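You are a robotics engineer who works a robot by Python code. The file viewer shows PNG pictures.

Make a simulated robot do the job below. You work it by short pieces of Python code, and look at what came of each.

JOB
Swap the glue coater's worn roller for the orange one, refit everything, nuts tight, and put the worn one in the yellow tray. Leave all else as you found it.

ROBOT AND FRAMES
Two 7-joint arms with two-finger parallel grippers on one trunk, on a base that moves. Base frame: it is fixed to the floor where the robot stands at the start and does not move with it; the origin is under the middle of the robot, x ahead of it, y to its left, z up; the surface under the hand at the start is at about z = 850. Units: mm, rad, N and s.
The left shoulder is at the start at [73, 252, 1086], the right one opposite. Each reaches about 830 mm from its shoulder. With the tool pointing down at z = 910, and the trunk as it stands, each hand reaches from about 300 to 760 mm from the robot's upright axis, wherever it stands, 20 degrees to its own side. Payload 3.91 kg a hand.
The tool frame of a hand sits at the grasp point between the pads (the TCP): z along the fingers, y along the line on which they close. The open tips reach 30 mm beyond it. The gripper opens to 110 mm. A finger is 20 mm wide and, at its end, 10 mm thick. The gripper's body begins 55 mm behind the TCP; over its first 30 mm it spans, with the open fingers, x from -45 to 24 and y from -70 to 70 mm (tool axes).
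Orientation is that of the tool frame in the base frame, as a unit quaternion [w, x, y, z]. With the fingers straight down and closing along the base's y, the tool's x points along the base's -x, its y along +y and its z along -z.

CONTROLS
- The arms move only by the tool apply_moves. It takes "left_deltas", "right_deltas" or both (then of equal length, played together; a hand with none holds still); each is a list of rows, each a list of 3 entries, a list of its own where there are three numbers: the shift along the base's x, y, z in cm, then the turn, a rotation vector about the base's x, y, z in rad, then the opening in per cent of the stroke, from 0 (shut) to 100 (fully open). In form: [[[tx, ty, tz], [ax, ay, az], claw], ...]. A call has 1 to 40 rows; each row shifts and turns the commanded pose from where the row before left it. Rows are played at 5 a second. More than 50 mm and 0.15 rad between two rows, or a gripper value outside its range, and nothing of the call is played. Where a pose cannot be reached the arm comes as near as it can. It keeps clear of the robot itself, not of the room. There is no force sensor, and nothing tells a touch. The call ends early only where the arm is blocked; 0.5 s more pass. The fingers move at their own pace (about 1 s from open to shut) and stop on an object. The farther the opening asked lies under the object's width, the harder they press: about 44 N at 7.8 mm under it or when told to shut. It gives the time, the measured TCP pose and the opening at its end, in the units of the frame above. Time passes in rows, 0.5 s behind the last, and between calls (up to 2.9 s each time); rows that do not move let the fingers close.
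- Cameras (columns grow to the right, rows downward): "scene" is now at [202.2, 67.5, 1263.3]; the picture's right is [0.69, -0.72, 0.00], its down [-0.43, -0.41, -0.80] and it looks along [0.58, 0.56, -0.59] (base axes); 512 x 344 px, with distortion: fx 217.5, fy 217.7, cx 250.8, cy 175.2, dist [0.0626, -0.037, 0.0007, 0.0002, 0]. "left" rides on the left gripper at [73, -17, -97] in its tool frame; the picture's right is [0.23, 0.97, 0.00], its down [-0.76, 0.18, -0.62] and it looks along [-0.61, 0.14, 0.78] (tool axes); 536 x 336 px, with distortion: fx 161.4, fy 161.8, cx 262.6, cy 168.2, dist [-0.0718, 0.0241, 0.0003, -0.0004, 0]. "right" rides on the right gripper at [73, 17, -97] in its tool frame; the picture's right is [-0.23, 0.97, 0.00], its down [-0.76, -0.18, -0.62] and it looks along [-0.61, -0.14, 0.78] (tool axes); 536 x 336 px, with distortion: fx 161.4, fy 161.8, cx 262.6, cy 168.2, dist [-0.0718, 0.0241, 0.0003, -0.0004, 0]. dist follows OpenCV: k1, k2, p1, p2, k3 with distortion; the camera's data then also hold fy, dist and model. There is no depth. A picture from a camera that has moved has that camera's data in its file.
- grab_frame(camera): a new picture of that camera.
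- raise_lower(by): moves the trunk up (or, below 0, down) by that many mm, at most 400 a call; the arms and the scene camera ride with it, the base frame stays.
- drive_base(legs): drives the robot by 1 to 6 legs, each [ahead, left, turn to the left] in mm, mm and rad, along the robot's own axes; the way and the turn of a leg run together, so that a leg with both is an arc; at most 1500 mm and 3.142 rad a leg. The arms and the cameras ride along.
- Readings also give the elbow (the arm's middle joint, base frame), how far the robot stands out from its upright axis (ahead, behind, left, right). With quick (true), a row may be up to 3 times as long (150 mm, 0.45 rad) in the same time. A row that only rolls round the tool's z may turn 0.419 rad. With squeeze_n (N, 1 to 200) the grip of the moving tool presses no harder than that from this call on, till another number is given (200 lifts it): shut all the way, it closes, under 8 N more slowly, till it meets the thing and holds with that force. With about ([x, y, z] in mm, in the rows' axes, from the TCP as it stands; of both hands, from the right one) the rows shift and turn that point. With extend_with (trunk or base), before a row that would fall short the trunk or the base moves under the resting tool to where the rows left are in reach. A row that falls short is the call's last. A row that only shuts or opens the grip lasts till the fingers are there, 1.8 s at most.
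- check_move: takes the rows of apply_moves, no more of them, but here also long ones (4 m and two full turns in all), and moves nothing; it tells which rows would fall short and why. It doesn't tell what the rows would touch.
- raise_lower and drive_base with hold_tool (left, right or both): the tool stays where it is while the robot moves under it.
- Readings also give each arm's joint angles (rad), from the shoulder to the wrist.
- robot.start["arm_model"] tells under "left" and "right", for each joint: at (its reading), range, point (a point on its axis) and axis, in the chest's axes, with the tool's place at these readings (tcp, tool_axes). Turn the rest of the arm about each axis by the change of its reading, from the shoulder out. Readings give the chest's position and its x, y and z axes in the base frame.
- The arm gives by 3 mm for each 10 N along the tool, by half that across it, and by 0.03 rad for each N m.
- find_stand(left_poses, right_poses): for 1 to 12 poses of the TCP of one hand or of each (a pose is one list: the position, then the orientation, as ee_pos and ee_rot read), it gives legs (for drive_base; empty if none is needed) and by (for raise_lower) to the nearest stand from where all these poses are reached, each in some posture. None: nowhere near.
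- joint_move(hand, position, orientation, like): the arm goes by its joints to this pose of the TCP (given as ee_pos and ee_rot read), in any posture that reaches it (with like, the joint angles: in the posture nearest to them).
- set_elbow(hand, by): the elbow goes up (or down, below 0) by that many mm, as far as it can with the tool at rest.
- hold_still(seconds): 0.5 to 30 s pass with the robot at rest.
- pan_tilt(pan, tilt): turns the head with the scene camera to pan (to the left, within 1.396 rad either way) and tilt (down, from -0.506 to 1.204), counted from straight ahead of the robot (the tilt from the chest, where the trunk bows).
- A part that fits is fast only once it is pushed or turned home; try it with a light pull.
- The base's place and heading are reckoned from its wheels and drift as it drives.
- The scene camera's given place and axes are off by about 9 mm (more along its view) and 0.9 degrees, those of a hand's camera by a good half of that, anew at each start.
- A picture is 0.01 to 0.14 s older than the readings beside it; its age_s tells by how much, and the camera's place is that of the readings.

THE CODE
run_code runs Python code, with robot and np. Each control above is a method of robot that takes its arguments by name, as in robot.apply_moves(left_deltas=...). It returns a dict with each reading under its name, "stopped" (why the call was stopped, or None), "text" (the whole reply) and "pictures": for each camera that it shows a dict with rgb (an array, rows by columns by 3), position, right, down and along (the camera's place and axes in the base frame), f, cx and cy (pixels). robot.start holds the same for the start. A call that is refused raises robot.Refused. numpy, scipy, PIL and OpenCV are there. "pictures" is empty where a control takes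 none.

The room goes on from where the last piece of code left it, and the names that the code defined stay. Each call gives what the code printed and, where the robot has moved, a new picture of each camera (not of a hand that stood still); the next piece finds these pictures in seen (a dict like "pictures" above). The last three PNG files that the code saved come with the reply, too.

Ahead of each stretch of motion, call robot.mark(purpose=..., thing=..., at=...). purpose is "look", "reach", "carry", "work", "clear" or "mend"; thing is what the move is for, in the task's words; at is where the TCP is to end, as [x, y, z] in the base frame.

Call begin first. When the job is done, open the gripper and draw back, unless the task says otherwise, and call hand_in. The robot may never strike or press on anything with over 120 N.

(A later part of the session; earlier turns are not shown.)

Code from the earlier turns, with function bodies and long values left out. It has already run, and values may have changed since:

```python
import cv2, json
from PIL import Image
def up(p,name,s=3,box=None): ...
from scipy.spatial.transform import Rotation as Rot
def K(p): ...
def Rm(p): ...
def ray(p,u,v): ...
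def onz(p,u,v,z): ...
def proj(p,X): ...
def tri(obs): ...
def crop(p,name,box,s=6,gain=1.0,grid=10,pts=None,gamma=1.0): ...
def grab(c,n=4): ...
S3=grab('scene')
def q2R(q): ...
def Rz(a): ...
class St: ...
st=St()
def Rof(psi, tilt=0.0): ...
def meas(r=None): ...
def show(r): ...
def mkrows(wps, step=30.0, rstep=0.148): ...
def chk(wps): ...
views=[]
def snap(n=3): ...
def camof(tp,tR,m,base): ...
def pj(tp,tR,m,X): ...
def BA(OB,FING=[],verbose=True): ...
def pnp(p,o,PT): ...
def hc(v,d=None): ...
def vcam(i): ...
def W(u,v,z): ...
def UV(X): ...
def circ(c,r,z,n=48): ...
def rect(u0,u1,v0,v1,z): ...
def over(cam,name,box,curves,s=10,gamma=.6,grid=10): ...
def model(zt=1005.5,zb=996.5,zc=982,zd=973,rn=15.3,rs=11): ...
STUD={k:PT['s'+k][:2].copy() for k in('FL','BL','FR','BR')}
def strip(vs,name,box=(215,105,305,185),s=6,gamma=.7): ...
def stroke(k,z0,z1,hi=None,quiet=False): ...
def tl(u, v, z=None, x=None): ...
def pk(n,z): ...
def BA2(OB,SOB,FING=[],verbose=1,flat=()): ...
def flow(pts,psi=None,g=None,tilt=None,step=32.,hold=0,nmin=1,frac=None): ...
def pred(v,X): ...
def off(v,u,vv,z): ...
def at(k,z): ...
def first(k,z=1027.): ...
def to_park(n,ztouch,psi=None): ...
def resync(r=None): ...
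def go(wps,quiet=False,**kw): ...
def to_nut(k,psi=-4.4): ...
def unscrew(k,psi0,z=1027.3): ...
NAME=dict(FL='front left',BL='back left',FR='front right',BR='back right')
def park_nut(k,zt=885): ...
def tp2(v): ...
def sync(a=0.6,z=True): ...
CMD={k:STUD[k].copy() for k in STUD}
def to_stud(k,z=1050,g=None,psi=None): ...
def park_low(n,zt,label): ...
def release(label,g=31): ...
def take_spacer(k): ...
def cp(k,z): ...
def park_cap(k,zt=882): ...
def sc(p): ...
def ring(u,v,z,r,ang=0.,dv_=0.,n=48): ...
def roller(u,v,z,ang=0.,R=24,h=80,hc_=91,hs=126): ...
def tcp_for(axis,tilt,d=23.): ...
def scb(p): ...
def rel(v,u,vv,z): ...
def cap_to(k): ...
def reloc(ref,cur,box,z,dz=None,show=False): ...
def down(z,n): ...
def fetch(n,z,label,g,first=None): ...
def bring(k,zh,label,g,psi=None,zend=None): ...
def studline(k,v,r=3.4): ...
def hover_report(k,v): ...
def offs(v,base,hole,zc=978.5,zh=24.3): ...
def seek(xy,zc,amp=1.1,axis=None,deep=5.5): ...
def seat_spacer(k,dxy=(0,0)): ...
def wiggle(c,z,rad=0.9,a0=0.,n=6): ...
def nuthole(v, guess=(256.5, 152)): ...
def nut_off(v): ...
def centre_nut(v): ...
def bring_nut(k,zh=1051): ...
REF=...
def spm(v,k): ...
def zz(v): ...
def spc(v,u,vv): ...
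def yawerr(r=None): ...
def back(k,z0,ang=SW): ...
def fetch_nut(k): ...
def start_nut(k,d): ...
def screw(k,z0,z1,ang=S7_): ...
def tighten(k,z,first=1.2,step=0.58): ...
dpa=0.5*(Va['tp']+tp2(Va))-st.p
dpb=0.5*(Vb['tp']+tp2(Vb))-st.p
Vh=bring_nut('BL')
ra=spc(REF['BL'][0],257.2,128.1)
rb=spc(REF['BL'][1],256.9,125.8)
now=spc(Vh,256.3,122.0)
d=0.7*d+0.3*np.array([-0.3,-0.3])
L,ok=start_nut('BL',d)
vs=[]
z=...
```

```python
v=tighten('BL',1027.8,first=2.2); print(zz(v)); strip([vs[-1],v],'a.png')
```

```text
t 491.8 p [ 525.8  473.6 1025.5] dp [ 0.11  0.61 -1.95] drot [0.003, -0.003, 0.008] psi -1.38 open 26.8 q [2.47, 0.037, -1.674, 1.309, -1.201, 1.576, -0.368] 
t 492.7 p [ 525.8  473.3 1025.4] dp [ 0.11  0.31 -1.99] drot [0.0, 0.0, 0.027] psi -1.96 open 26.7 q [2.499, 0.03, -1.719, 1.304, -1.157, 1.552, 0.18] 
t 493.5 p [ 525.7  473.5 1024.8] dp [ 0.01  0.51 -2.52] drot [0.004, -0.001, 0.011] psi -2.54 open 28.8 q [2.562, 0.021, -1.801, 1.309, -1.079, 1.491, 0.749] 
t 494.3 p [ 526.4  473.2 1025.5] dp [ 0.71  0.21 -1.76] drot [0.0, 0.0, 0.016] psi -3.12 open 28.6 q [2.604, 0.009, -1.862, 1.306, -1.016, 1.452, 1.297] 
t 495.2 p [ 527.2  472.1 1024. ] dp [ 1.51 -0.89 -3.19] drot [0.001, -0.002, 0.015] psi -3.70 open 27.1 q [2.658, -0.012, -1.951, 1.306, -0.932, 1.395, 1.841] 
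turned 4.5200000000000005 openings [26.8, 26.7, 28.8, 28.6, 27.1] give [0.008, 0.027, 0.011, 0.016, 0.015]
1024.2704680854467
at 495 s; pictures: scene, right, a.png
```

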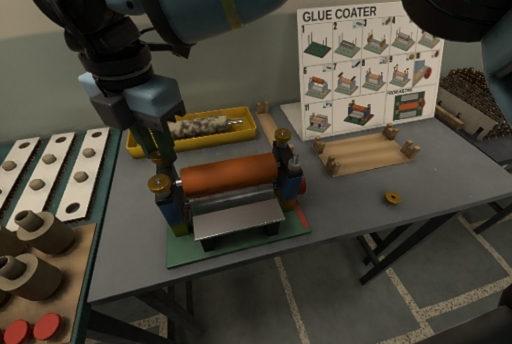

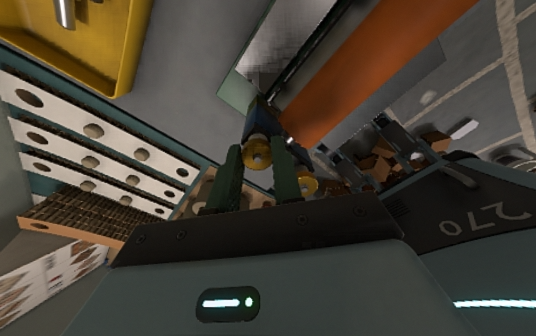

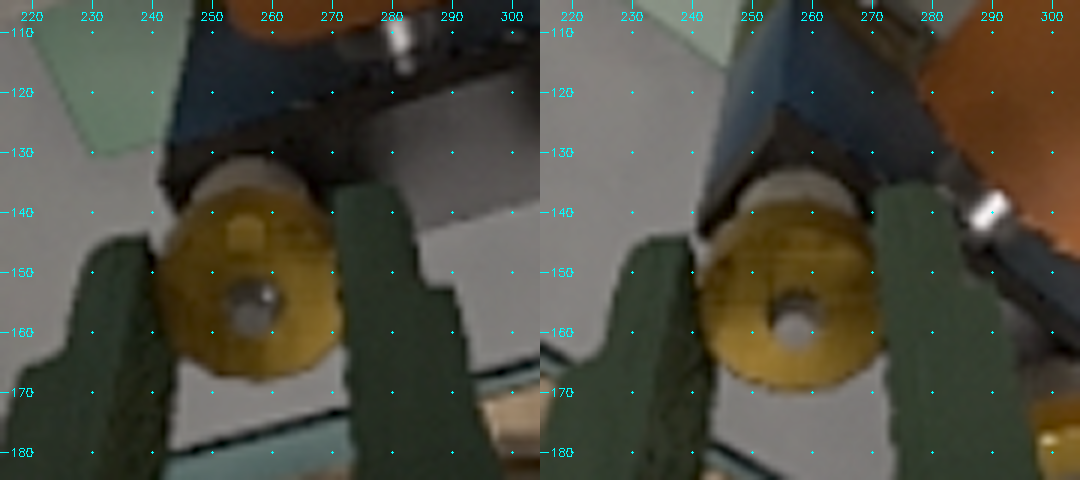

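```python
robot.mark(purpose='clear',thing=NAME['BL']+' nut',at=list(at('BL',1056)))
go([dict(g=36,n=1)]); st.p=st.p+[0,0,-0.6]
Va=fetch_nut('FR'); print(nut_off(Va)); strip([Va],'a.png')
```

```text
t 495.7 p [ 524.3  472.5 1026.4] dp [-1.39 -0.49 -0.79] drot [0.001, -0.002, -0.003] psi -3.70 open 40.1 q [2.662, -0.012, -1.951, 1.307, -0.929, 1.395, 1.859] 
t 502.1 p [486.1  28.7 886.3] dp [-0.05 -0.92 -3.7 ] drot [0.0, 0.0, 0.001] psi 0.13 open 41.1 q [2.248, 1.384, -1.758, 2.149, -1.573, 1.52, -2.367] 
hole [256.3  152.14] tool [-0.47 -0.67 25.35] move [ 0.56 -0.6 ]
(array([ 0.56, -0.6 ]), np.float64(887.65))
at 502 s; pictures: scene, right, a.png
```

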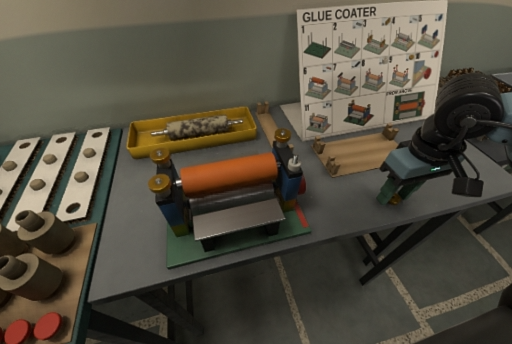

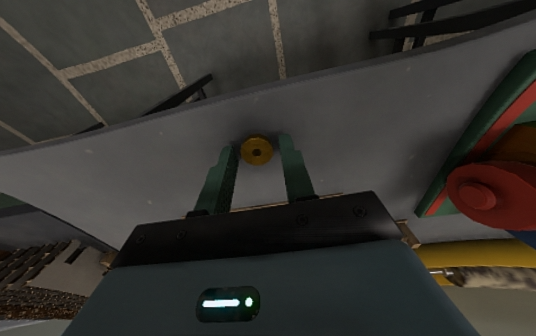

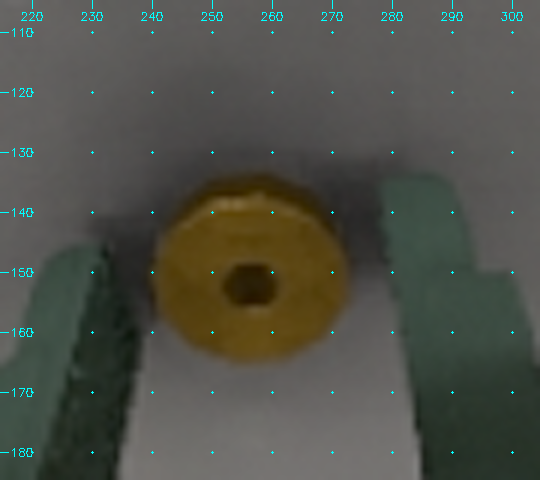

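```python
dpa=np.array(st.last['right_ee_pos'])-st.p
Vb,d,z=centre_nut(Va); print(d,z); dpb=np.array(st.last['right_ee_pos'])-st.p; print(dpa,dpb); strip([Va,Vb],'a.png')
```

```text
hole [256.3  152.14] tool [-0.47 -0.67 25.35] move [ 0.56 -0.6 ]
t 502.6 p [487.2  28.3 887.6] dp [ 0.58 -0.81 -1.05] drot [0.0, 0.0, 0.001] psi 0.13 open 41.1 q [2.246, 1.386, -1.758, 2.143, -1.574, 1.517, -2.37] 
hole [257.16 151.63] tool [ 0.04  0.26 25.1 ] move [-0.07  0.25]
[-0.07  0.25] 887.4000000000001
[-0.05 -0.92 -3.7 ] [ 0.58 -0.81 -1.05]
at 503 s; pictures: scene, a.png
```

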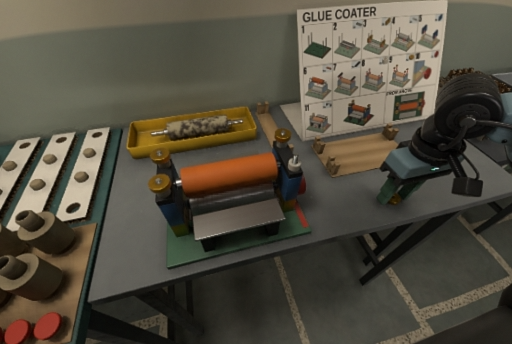

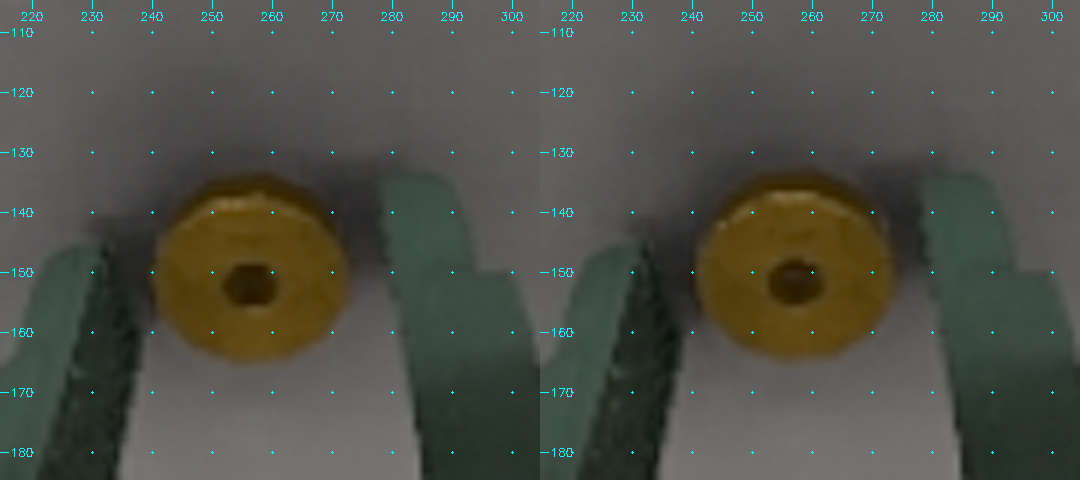

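```python
st.p=st.p+np.r_[0.4*(dpa+dpb)[:2],-0.8]
Vh=bring_nut('FR'); print(Vh['open'],zz(Vh),zz(REF['FR'][0]),REF['FR'][0]['tp'],Vh['tp'])
strip([REF['FR'][0],Vh],'a.png',(238,112,278,168),13,gamma=.5)
print(reloc(REF['FR'][0],Vh,(240,108,273,126),975))
```

```text
t 503.2 p [487.2  28.3 887.7] dp [ 0.37 -0.12 -0.15] drot [0.0, 0.0, -0.001] psi 0.13 open 28.4 q [2.246, 1.386, -1.758, 2.143, -1.574, 1.517, -2.37] 
t 506.5 p [ 492.2  257.2 1049.5] dp [ 0.38 -0.84 -1.5 ] drot [0.005, 0.003, -0.002] psi 1.16 open 28.4 q [2.443, 0.688, -1.506, 1.934, -1.22, 1.731, -2.871] 
28.4 1050.5779956130655 1037.0040708955971 [ 492.9  257.4 1036.7] [ 492.2  257.2 1049.5]
(array([-0.3, -1.2]), np.float32(0.8258339))
at 507 s; pictures: scene, right, a.png
```

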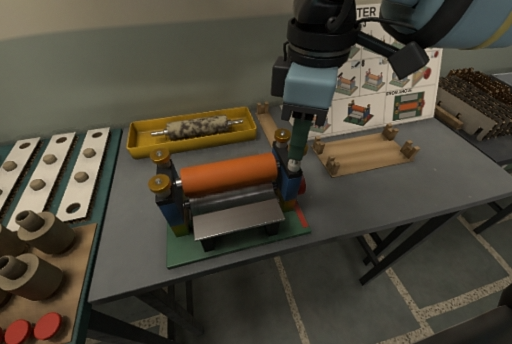

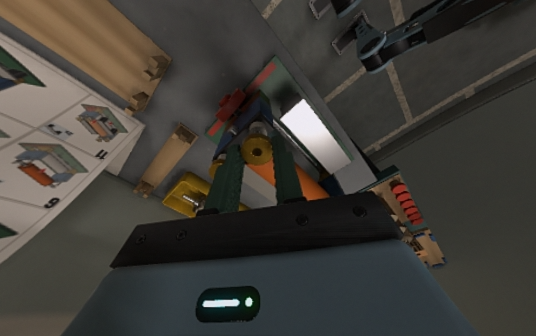

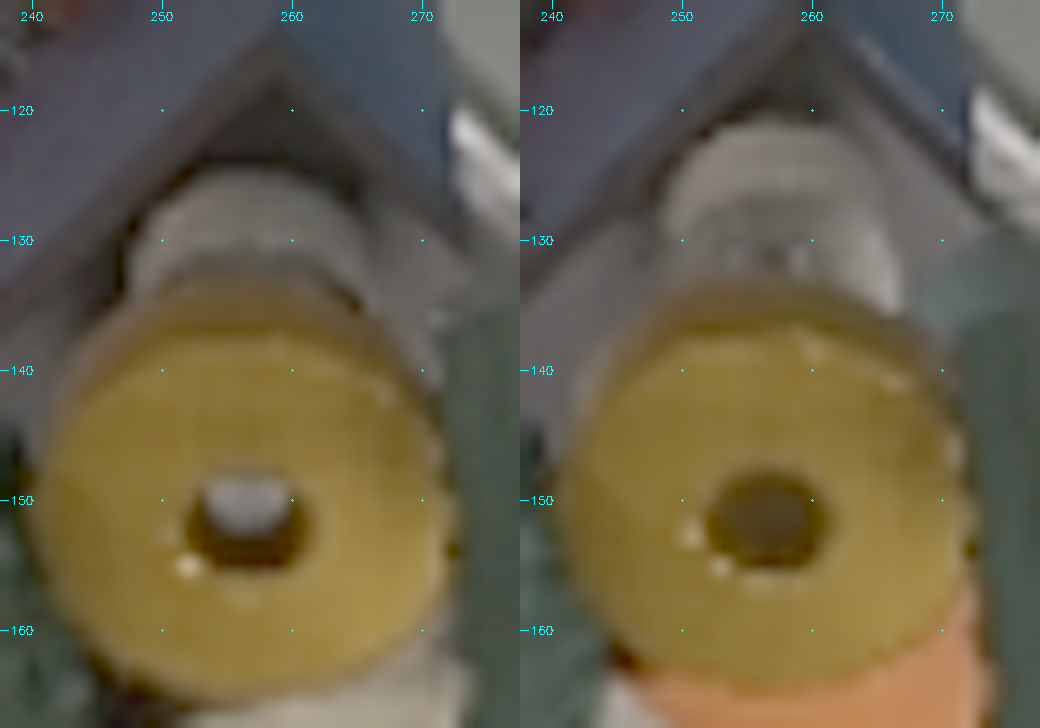

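```python
ref=REF['FR'][0]
a=spc(ref,256.1,124.3); b=spc(Vh,257.0,120.7); print(a,b)
d=(Vh['tR']@np.r_[b-a-[0.3,-0.4],0])[:2]; print(d)
print(nut_off(Vh), nut_off(ref) if False else '')
```

```text
[11.46  1.25] [9.59 1.37]
[0.39 2.2 ]
hole [260.05 159.24] tool [-122.26  -28.19  188.28] move [ 74.91 100.66]
(array([ 74.91, 100.66]), np.float64(1050.5779956130655))
at 507 s; pictures: none, as the robot has not moved
```

```python
for k in REF:
    print(k,[(np.round(v['tp'],1).tolist(),round(zz(v),1),v['open']) for v in REF[k]])
for i,v in enumerate(views):
    if i>len(views)-50: print(i,np.round(v['tp'],1),round(zz(v),1),v['open'],np.round(Rot.from_matrix(v['tR']@np.diag([-1,1,-1])).as_rotvec(),3))
strip([REF[k][0] for k in ['FL','BL','FR','BR']],'a.png',(238,112,278,168),9,gamma=.5)
```

```text
FL [([465.4, 465.2, 1036.0], np.float64(1037.1), 28.8), ([463.8, 466.6, 1040.4], np.float64(1040.9), 28.8)]
BL [([524.1, 470.1, 1035.3], np.float64(1035.5), 28.4), ([524.3, 471.7, 1038.8], np.float64(1039.5), 28.4)]
FR [([492.9, 257.4, 1036.7], np.float64(1037.0), 28.6)]
BR [([550.8, 264.7, 1036.6], np.float64(1036.9), 28.2), ([551.0, 263.3, 1040.3], np.float64(1040.2), 28.2)]
95 [ 492.3  256.9 1036.5] 1036.8 18.7 [0.   0.   0.13]
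96 [ 491.4  256.3 1015. ] 1015.4 18.7 [0.   0.   0.13]
97 [526.1  85.9 882.9] 883.3 33.6 [0.   0.   0.13]
98 [ 553.   266.1 1049.5] 1049.3 18.7 [0.   0.   0.13]
99 [ 550.5  264.4 1038.8] 1038.8 18.7 [ 0.   -0.01  0.13]
100 [ 550.1  264.7 1023.6] 1024.1 18.7 [ 0.   -0.02  0.13]
101 [532.8  36.1 882.6] 883.3 33.9 [0.   0.   0.13]
102 [ 465.6  466.3 1048.9] 1049.3 18.9 [0.   0.   0.13]
103 [ 464.2  465.5 1033.6] 1034.1 18.9 [0.   0.   0.13]
104 [ 463.   465.9 1022. ] 1023.2 18.9 [0.   0.   0.13]
105 [ 463.1  465.7 1022. ] 1023.4 18.9 [0.   0.   0.13]
106 [ 464.7  464.5 1017.8] 1018.7 18.9 [0.   0.   0.13]
107 [ 463.7  465.5 1013.7] 1014.2 18.9 [0.   0.   0.13]
108 [538.9 -13.9 883.1] 883.7 33.5 [0.   0.   0.13]
109 [ 523.8  473.5 1049. ] 1049.8 18.8 [0.   0.   0.13]
110 [ 522.3  471.5 1031. ] 1031.0 18.8 [0.   0.   0.13]
111 [ 522.8  472.8 1023.4] 1024.4 18.8 [0.01 0.   0.13]
112 [ 523.5  471.6 1017.3] 1018.1 18.8 [0.   0.01 0.13]
113 [ 524.1  471.2 1014.2] 1014.7 18.8 [0.   0.   0.13]
114 [471.4 130.5 890.6] 890.4 41.1 [-0.    0.    0.13]
115 [474.2 127.2 885.8] 886.8 41.1 [-0.    0.    0.13]
116 [ 466.2  463.9 1049.8] 1049.9 28.9 [0.01 0.   1.2 ]
117 [ 465.3  466.6 1036.9] 1037.6 28.9 [0.   0.   1.19]
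118 [ 465.   465.9 1032.4] 1032.6 28.9 [0.   0.   1.19]
119 [ 464.6  467.7 1030.2] 1030.6 28.9 [ 0.   -0.    1.72]
120 [ 466.1  465.4 1026.9] 1027.8 26.8 [ 0.   -0.    1.72]
121 [ 465.6  463.8 1025.4] 1026.1 26.8 [-0.01  0.01  1.72]
122 [ 465.6  467.5 1026.5] 1027.2 28.1 [-0.01  0.    1.72]
123 [491.6 -17.5 890.7] 891.4 41.2 [-0.    0.    0.13]
124 [491.5 -19.6 885.8] 886.1 41.2 [-0.    0.    0.13]
125 [ 552.   264.9 1049.9] 1050.4 28.6 [0.   0.   1.03]
126 [ 551.4  264.3 1038.1] 1039.3 28.6 [0.   0.   1.04]
127 [ 551.1  265.5 1032.9] 1033.3 28.5 [ 0.   -0.    1.04]
128 [ 551.4  263.  1030.3] 1030.5 27.0 [-0.    0.    1.56]
129 [ 552.   263.6 1026.5] 1027.1 26.9 [-0.    0.    1.56]
130 [ 551.6  263.7 1025.4] 1026.2 26.9 [0.   0.   1.55]
131 [ 551.   265.9 1025.9] 1026.7 27.1 [0.   0.   2.39]
132 [478.   77.7 889. ] 889.8 41.0 [0.   0.   0.13]
133 [481.2  76.8 885.4] 886.8 41.0 [0.   0.   0.13]
134 [ 524.7  472.9 1051.3] 1052.0 28.2 [ 0.   -0.    1.08]
135 [ 524.8  472.3 1038. ] 1038.0 26.9 [ 0.   -0.    1.07]
136 [ 525.2  473.3 1032.2] 1032.5 26.9 [ 0.   -0.01  1.07]
137 [ 526.5  473.  1030.7] 1031.2 26.8 [0.  0.  1.6]
138 [ 526.3  472.7 1027.2] 1028.1 26.8 [0.01 0.   1.6 ]
139 [ 525.9  473.8 1025.1] 1026.1 26.8 [0.  0.  1.6]
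140 [ 527.2  472.1 1024. ] 1024.3 27.1 [-0.  -0.   2.6]
141 [486.1  28.7 886.3] 887.6 41.1 [0.   0.   0.13]
142 [487.2  28.3 887.6] 887.4 41.1 [0.   0.   0.13]
143 [ 492.2  257.2 1049.5] 1050.6 28.4 [0.01 0.   1.16]
at 507 s; pictures: a.png
```

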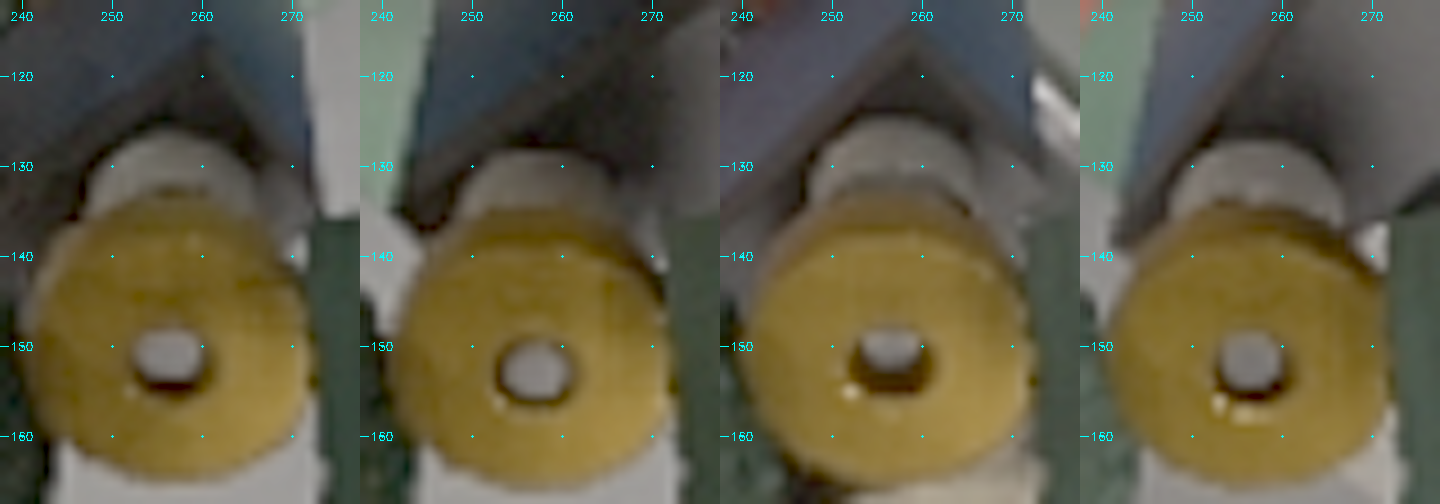

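```python
strip([views[i] for i in [116,125,134,143]],'a.png',(242,112,274,142),12,gamma=.5)
strip([views[i] for i in [117,126,135]]+[REF['FR'][0]],'b.png',(242,112,274,162),12,gamma=.5)
print(STUD,CMD)
for k,i in [('FL',116),('BR',125),('BL',134),('FR',143)]:
    print(k,reloc(REF[k][0],views[i],(240,108,273,126),975), views[i]['tp'],tp2(views[i]))
```

```text
{'FL': array([465.3, 464.8]), 'BL': array([523.94, 472.69]), 'FR': array([491.82, 258.04]), 'BR': array([551.26, 265.31])} {'FL': array([465.3, 465.6]), 'BL': array([525.69, 472.99]), 'FR': array([491.82, 258.04]), 'BR': array([551.16, 264.81])}
FL (array([ 1.8, -3.1]), np.float32(0.8501959)) [ 466.2  463.9 1049.8] [ 465.71  465.1  1049.97]
BR (array([0.6, 0.2]), np.float32(0.909256)) [ 552.   264.9 1049.9] [ 551.82  263.81 1050.86]
BL (array([ 1.4, -1.8]), np.float32(0.5527162)) [ 524.7  472.9 1051.3] [ 523.96  473.01 1052.73]
FR (array([-0.3, -1.2]), np.float32(0.8258339)) [ 492.2  257.2 1049.5] [ 492.16  258.02 1051.66]
at 507 s; pictures: a.png, b.png
```

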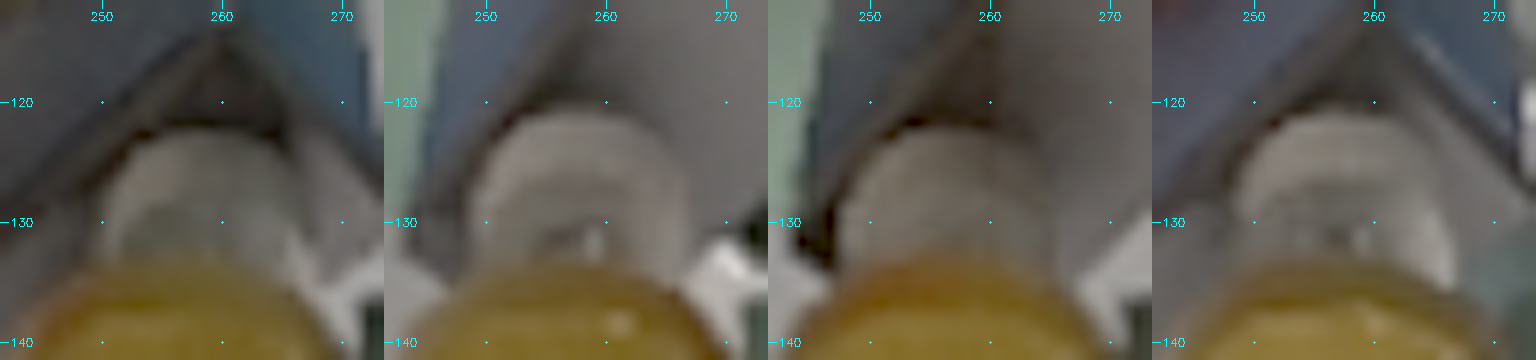

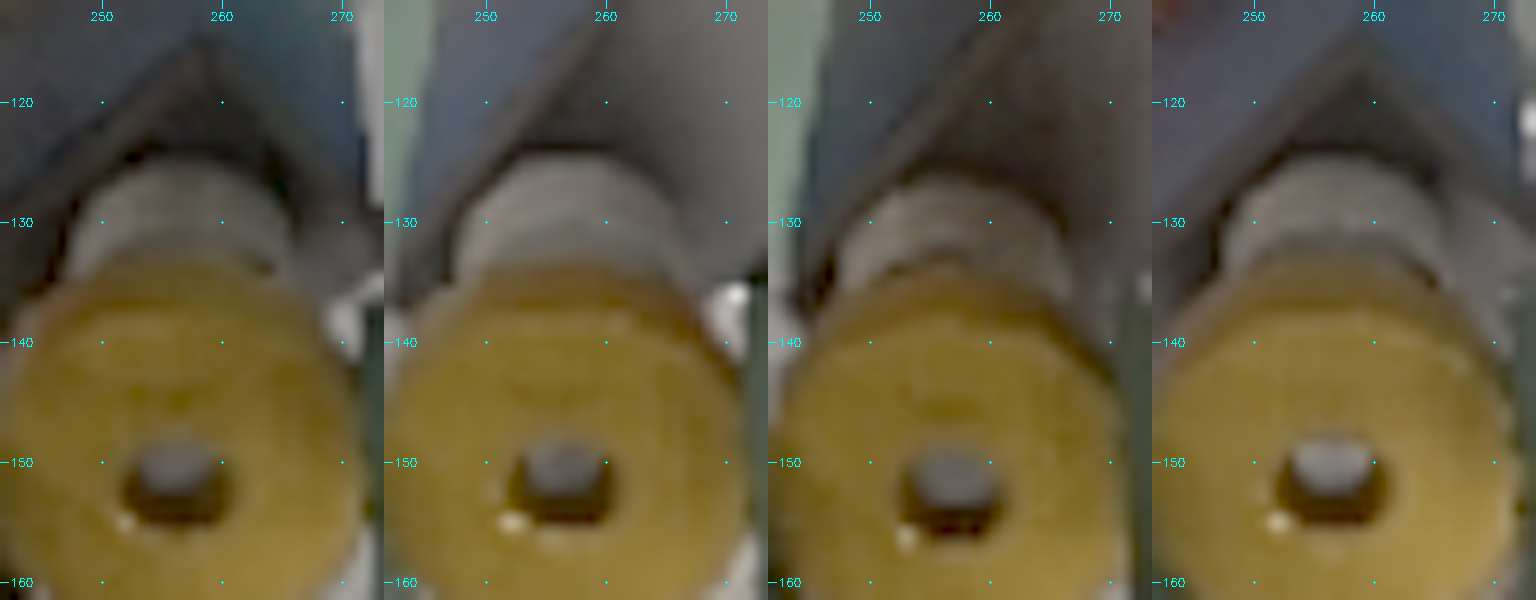

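```python
L,ok=start_nut('FR',np.array([-0.15,-0.1])); print(ok,[v['open'] for v in L]); strip(L,'a.png',(235,115,280,175),8,gamma=.5)
```

```text
t 508.4 p [ 491.4  257.6 1036. ] dp [-0.27 -0.34 -2.  ] drot [0.002, 0.001, 0.005] psi 1.16 open 28.4 q [2.417, 0.695, -1.515, 1.957, -1.25, 1.71, -2.869] 
dz -1.2739408597954025
t 509.3 p [ 492.   257.8 1033.3] dp [ 0.33 -0.14  3.3 ] drot [0.003, -0.001, 0.005] psi 1.16 open 28.2 q [2.41, 0.695, -1.517, 1.96, -1.258, 1.707, -2.868] 
1033.6964803391324
t 512.9 p [ 492.2  258.  1030.7] dp [0.53 0.06 1.7 ] drot [-0.003, 0.003, 0.006] psi -4.60 open 26.9 q [2.719, 0.66, -1.894, 1.958, -1.101, 1.471, 2.793] 
1030.7280612632496
True [28.4, 28.2, 26.9]
at 513 s; pictures: scene, right, a.png
```

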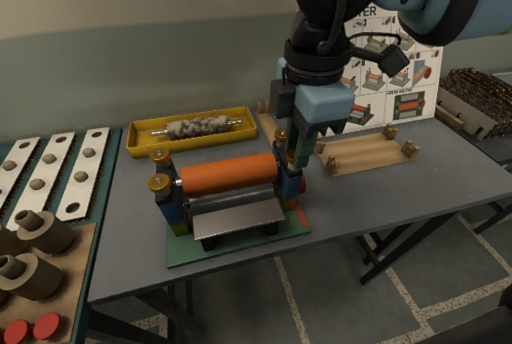

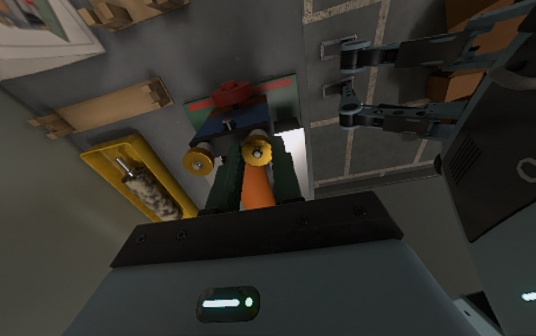

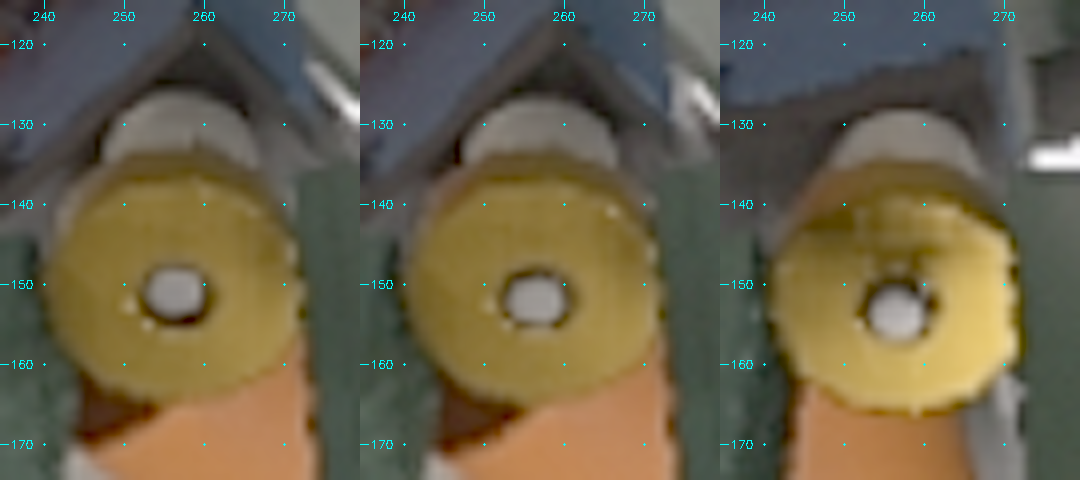

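```python
sync(0.3,z=False); CMD['FR']=st.p[:2].copy()
z=1029.5; vs=[]
for i in range(2):
    r=screw('FR',z,z-1.1); z-=1.1
    vs.append(snap(2)); print(r['right_opening'],yawerr(),zz(vs[-1]))
    sync(0.3,z=False); CMD['FR']=st.p[:2].copy()
    if abs(yawerr())>0.015 or r['right_opening']>27.8: break
strip(vs,'a.png')
```

```text
t 520.8 p [ 492.7  257.8 1027. ] dp [ 0.87 -0.16 -1.4 ] drot [-0.003, -0.003, -0.002] psi -4.60 open 26.8 q [2.686, 0.672, -1.861, 1.97, -1.129, 1.485, 2.819] 
26.8 -0.002433033697711303 1027.1142889716957
t 528.4 p [ 490.9  257.6 1024.9] dp [-1.19 -0.31 -2.4 ] drot [-0.001, -0.001, -0.004] psi -4.60 open 26.8 q [2.712, 0.661, -1.895, 1.969, -1.114, 1.463, 2.81] 
26.8 -0.0039221701737643284 1025.8571215980025
at 528 s; pictures: scene, right, a.png
```

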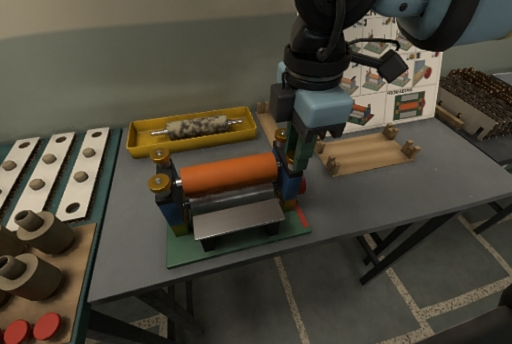

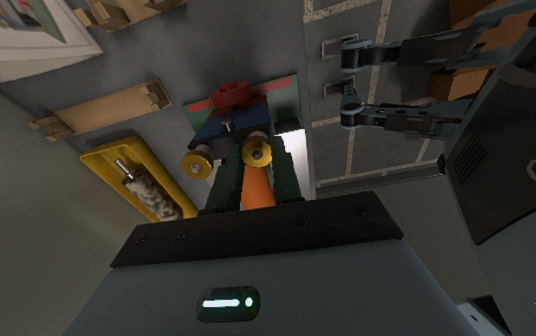

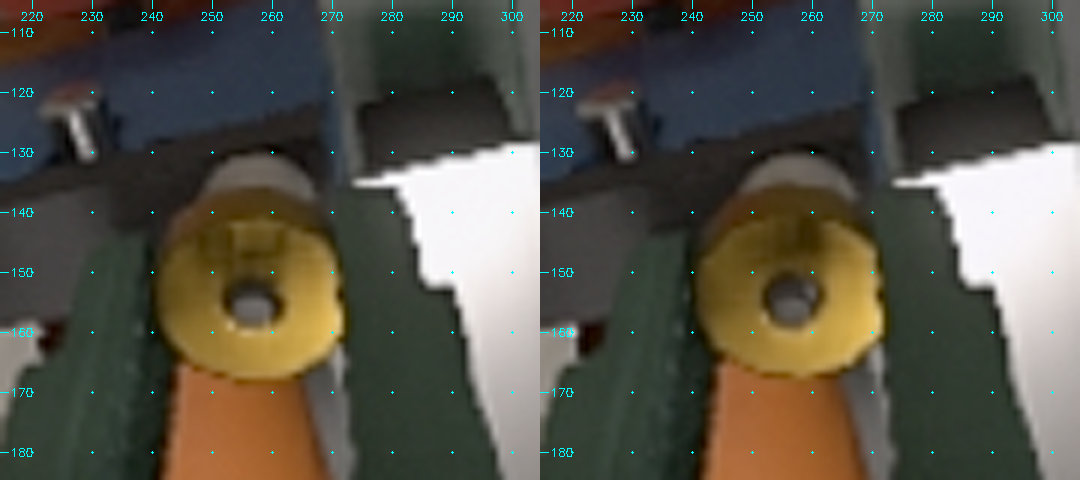

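```python
v=tighten('FR',1027.8,first=2.2); print(zz(v)); strip([vs[-1],v],'a.png')
```

```text
t 534.7 p [ 491.8  257.8 1024.2] dp [ 0.07 -0.02 -3.25] drot [0.001, -0.006, -0.002] psi -1.30 open 26.8 q [2.402, 0.7, -1.536, 1.979, -1.276, 1.684, -0.394] 
t 535.5 p [ 492.   257.9 1024.2] dp [ 0.27  0.08 -3.19] drot [-0.001, -0.006, 0.012] psi -1.88 open 26.8 q [2.464, 0.698, -1.593, 1.974, -1.243, 1.655, 0.159] 
t 536.2 p [ 491.1  255.3 1023.5] dp [-0.63 -2.52 -3.82] drot [-0.005, -0.004, 0.014] psi -2.46 open 28.5 q [2.513, 0.696, -1.653, 1.976, -1.222, 1.618, 0.723] 
t 537.1 p [ 491.3  258.2 1025. ] dp [-0.43  0.38 -2.26] drot [-0.002, -0.002, 0.016] psi -3.04 open 27.0 q [2.552, 0.695, -1.709, 1.977, -1.203, 1.578, 1.29] 
turned 3.9400000000000004 openings [26.8, 26.8, 28.5, 27.0] give [-0.002, 0.012, 0.014, 0.016]
1025.2635675475549
at 537 s; pictures: scene, right, a.png
```

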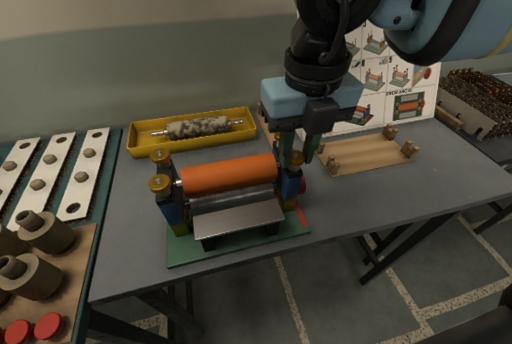

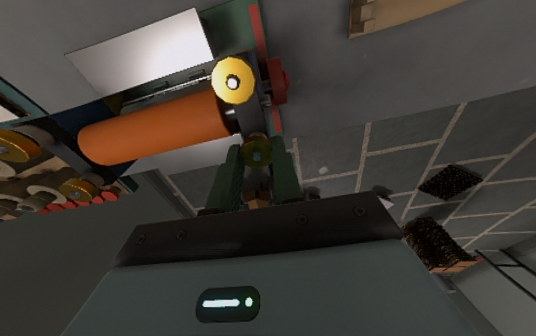

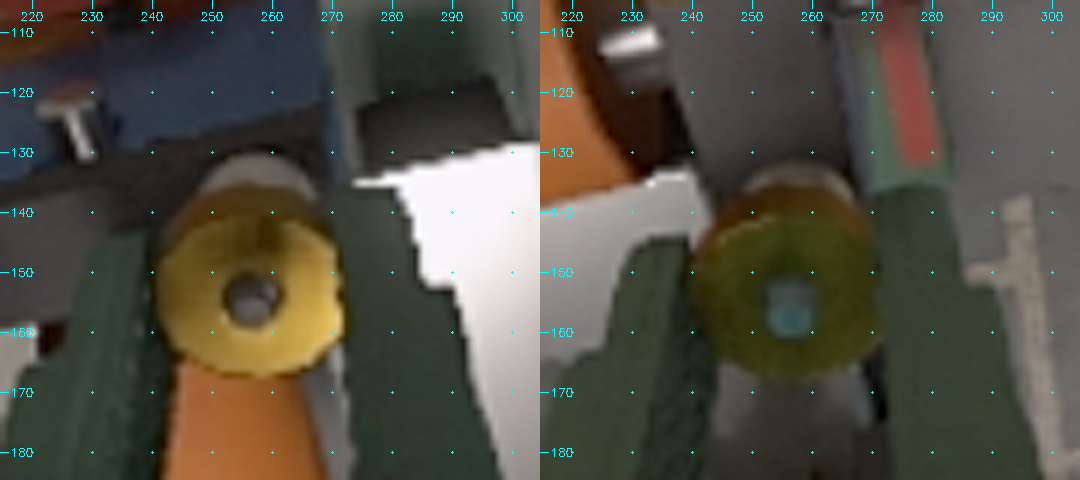

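```python
end=np.array([440.,150.,1140.])
robot.mark(purpose='clear',thing=NAME['FR']+' nut',at=list(end))
go([dict(g=40,n=1)])
p0=st.p.copy()
go(flow([np.r_[p0[:2],1062],np.r_[p0[:2]+[-8,-18],1100],end],g=70,step=30,hold=36))
Vf=snap(3); Sf=grab('scene',5)
print(type(Sf),type(S3))
def im(s): return s['rgb'] if isinstance(s,dict) else s
A=Image.fromarray(im(S3)).crop((110,90,350,280)).resize((960,760),Image.LANCZOS); B=Image.fromarray(im(Sf)).crop((110,90,350,280)).resize((960,760),Image.LANCZOS)
Image.fromarray(np.hstack([np.array(A),np.array(B)])).save('a.png')
Image.fromarray(np.vstack([im(S3),im(Sf)])).resize((1024,1376),Image.LANCZOS).save('b.png')
```

```text
t 537.6 p [ 491.6  258.7 1025.1] dp [-0.13  0.88 -2.16] drot [-0.002, -0.002, -0.002] psi -3.04 open 43.8 q [2.553, 0.693, -1.709, 1.976, -1.201, 1.576, 1.306] 
t 539.6 p [ 440.5  149.9 1137.7] dp [ 0.5 -0.1 -2.3] drot [0.002, 0.002, 0.002] psi -3.04 open 77.1 q [2.772, 0.976, -1.566, 2.032, -0.967, 1.881, 1.197] 
<class 'dict'> <class 'dict'>
at 540 s; pictures: scene, right, a.png, b.png
```

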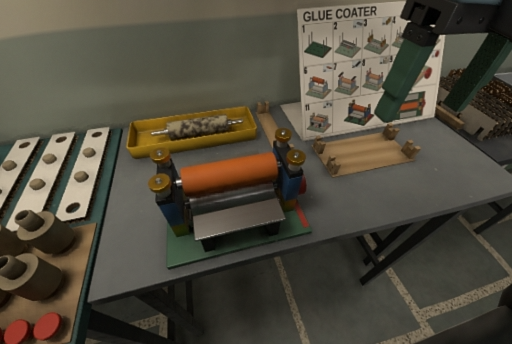

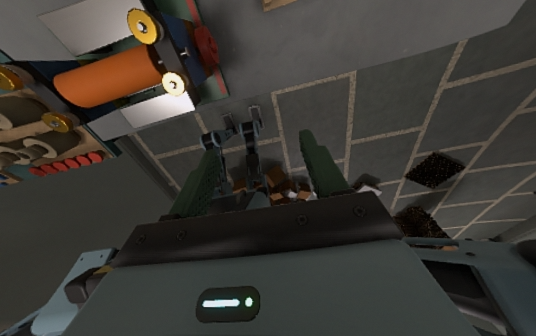

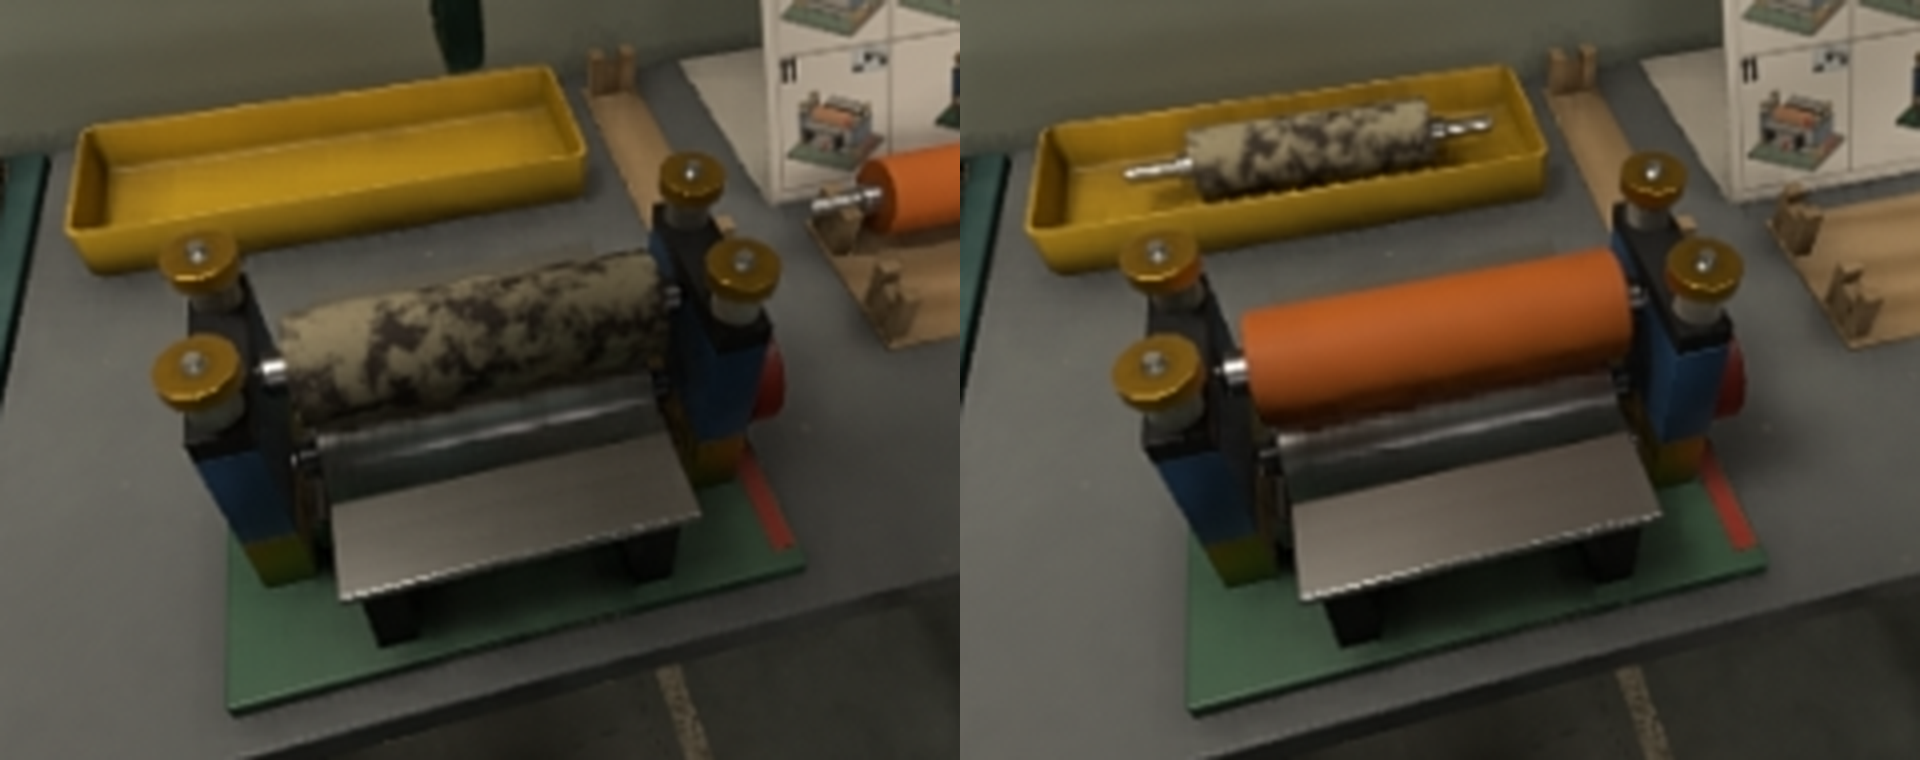

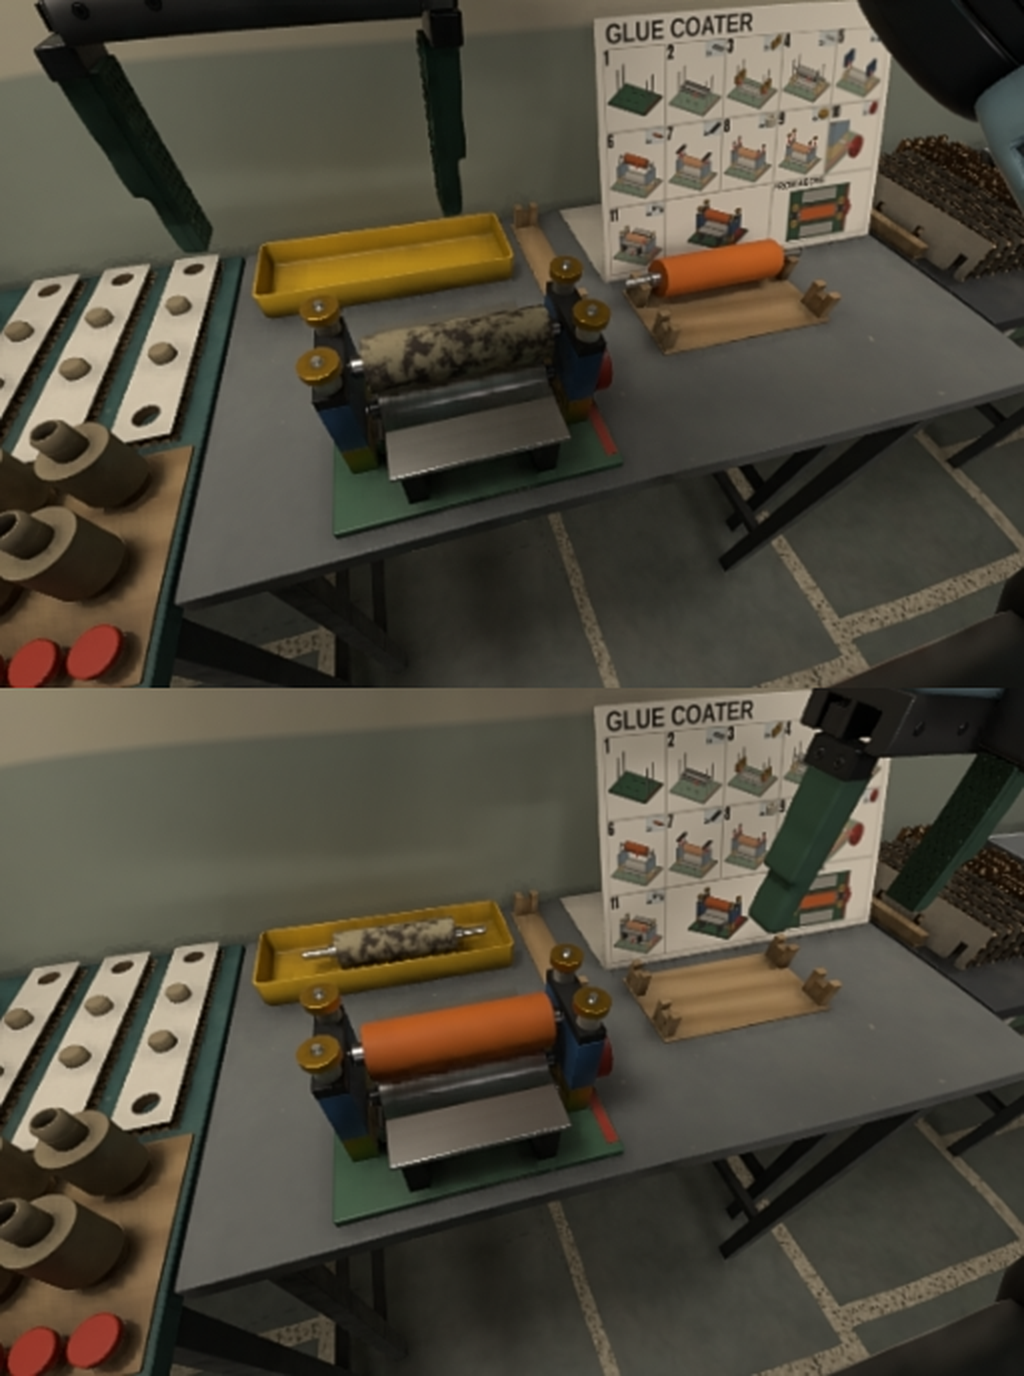

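```python
def shift(box):
    x0,y0,x1,y1=box
    f=lambda s:(lambda g:g-cv2.GaussianBlur(g,(0,0),4))(np.log(cv2.GaussianBlur(im(s).astype(np.float32),(0,0),.6)+12))
    fa,fb=f(S3),f(Sf); uu,vv=np.meshgrid(np.arange(x0,x1,.5,dtype=np.float32),np.arange(y0,y1,.5,dtype=np.float32))
    A=cv2.remap(fa,uu,vv,cv2.INTER_CUBIC).ravel(); A-=A.mean()
    def sc_(a,b):
        B=cv2.remap(fb,uu+np.float32(a),vv+np.float32(b),cv2.INTER_CUBIC).ravel(); B-=B.mean(); return A@B/np.linalg.norm(A)/np.linalg.norm(B)
    return np.round(max((sc_(a,b),a,b) for a in np.arange(-2,2.01,.1) for b in np.arange(-2,2.01,.1)),2)
for n,b in dict(FL=(147,172,171,194),BL=(148,146,171,164),FR=(285,148,306,166),BR=(273,126,292,142),base=(162,245,200,272),base2=(290,205,315,236),tray=(124,120,142,160),rack=(400,138,422,162),sheet=(300,10,380,90),bench=(60,125,120,220)).items(): print(n,shift(b))
ims=[np.array(Image.fromarray(im(s)).crop(b).resize((480,720),Image.LANCZOS)) for b in [(142,140,190,212),(265,120,313,192)] for s in (S3,Sf)]
Image.fromarray((255*(np.hstack(ims)/255.)**.65).astype(np.uint8)).save('a.png')
crop(Vf,'b.png',(0,0,240,150),6,gamma=.7)
```

```text
FL [0.98 0.1  0.  ]
BL [0.96 0.2  0.  ]
FR [0.94 0.4  0.1 ]
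BR [0.95 0.3  0.  ]
base [1.  0.2 0. ]
base2 [0.96 0.2  0.  ]
tray [ 1.   0.1 -0.2]
rack [ 0.98  0.4  -0.1 ]
sheet [ 0.99  0.3  -0.2 ]
bench [ 0.99  0.   -0.1 ]
at 540 s; pictures: a.png, b.png
```

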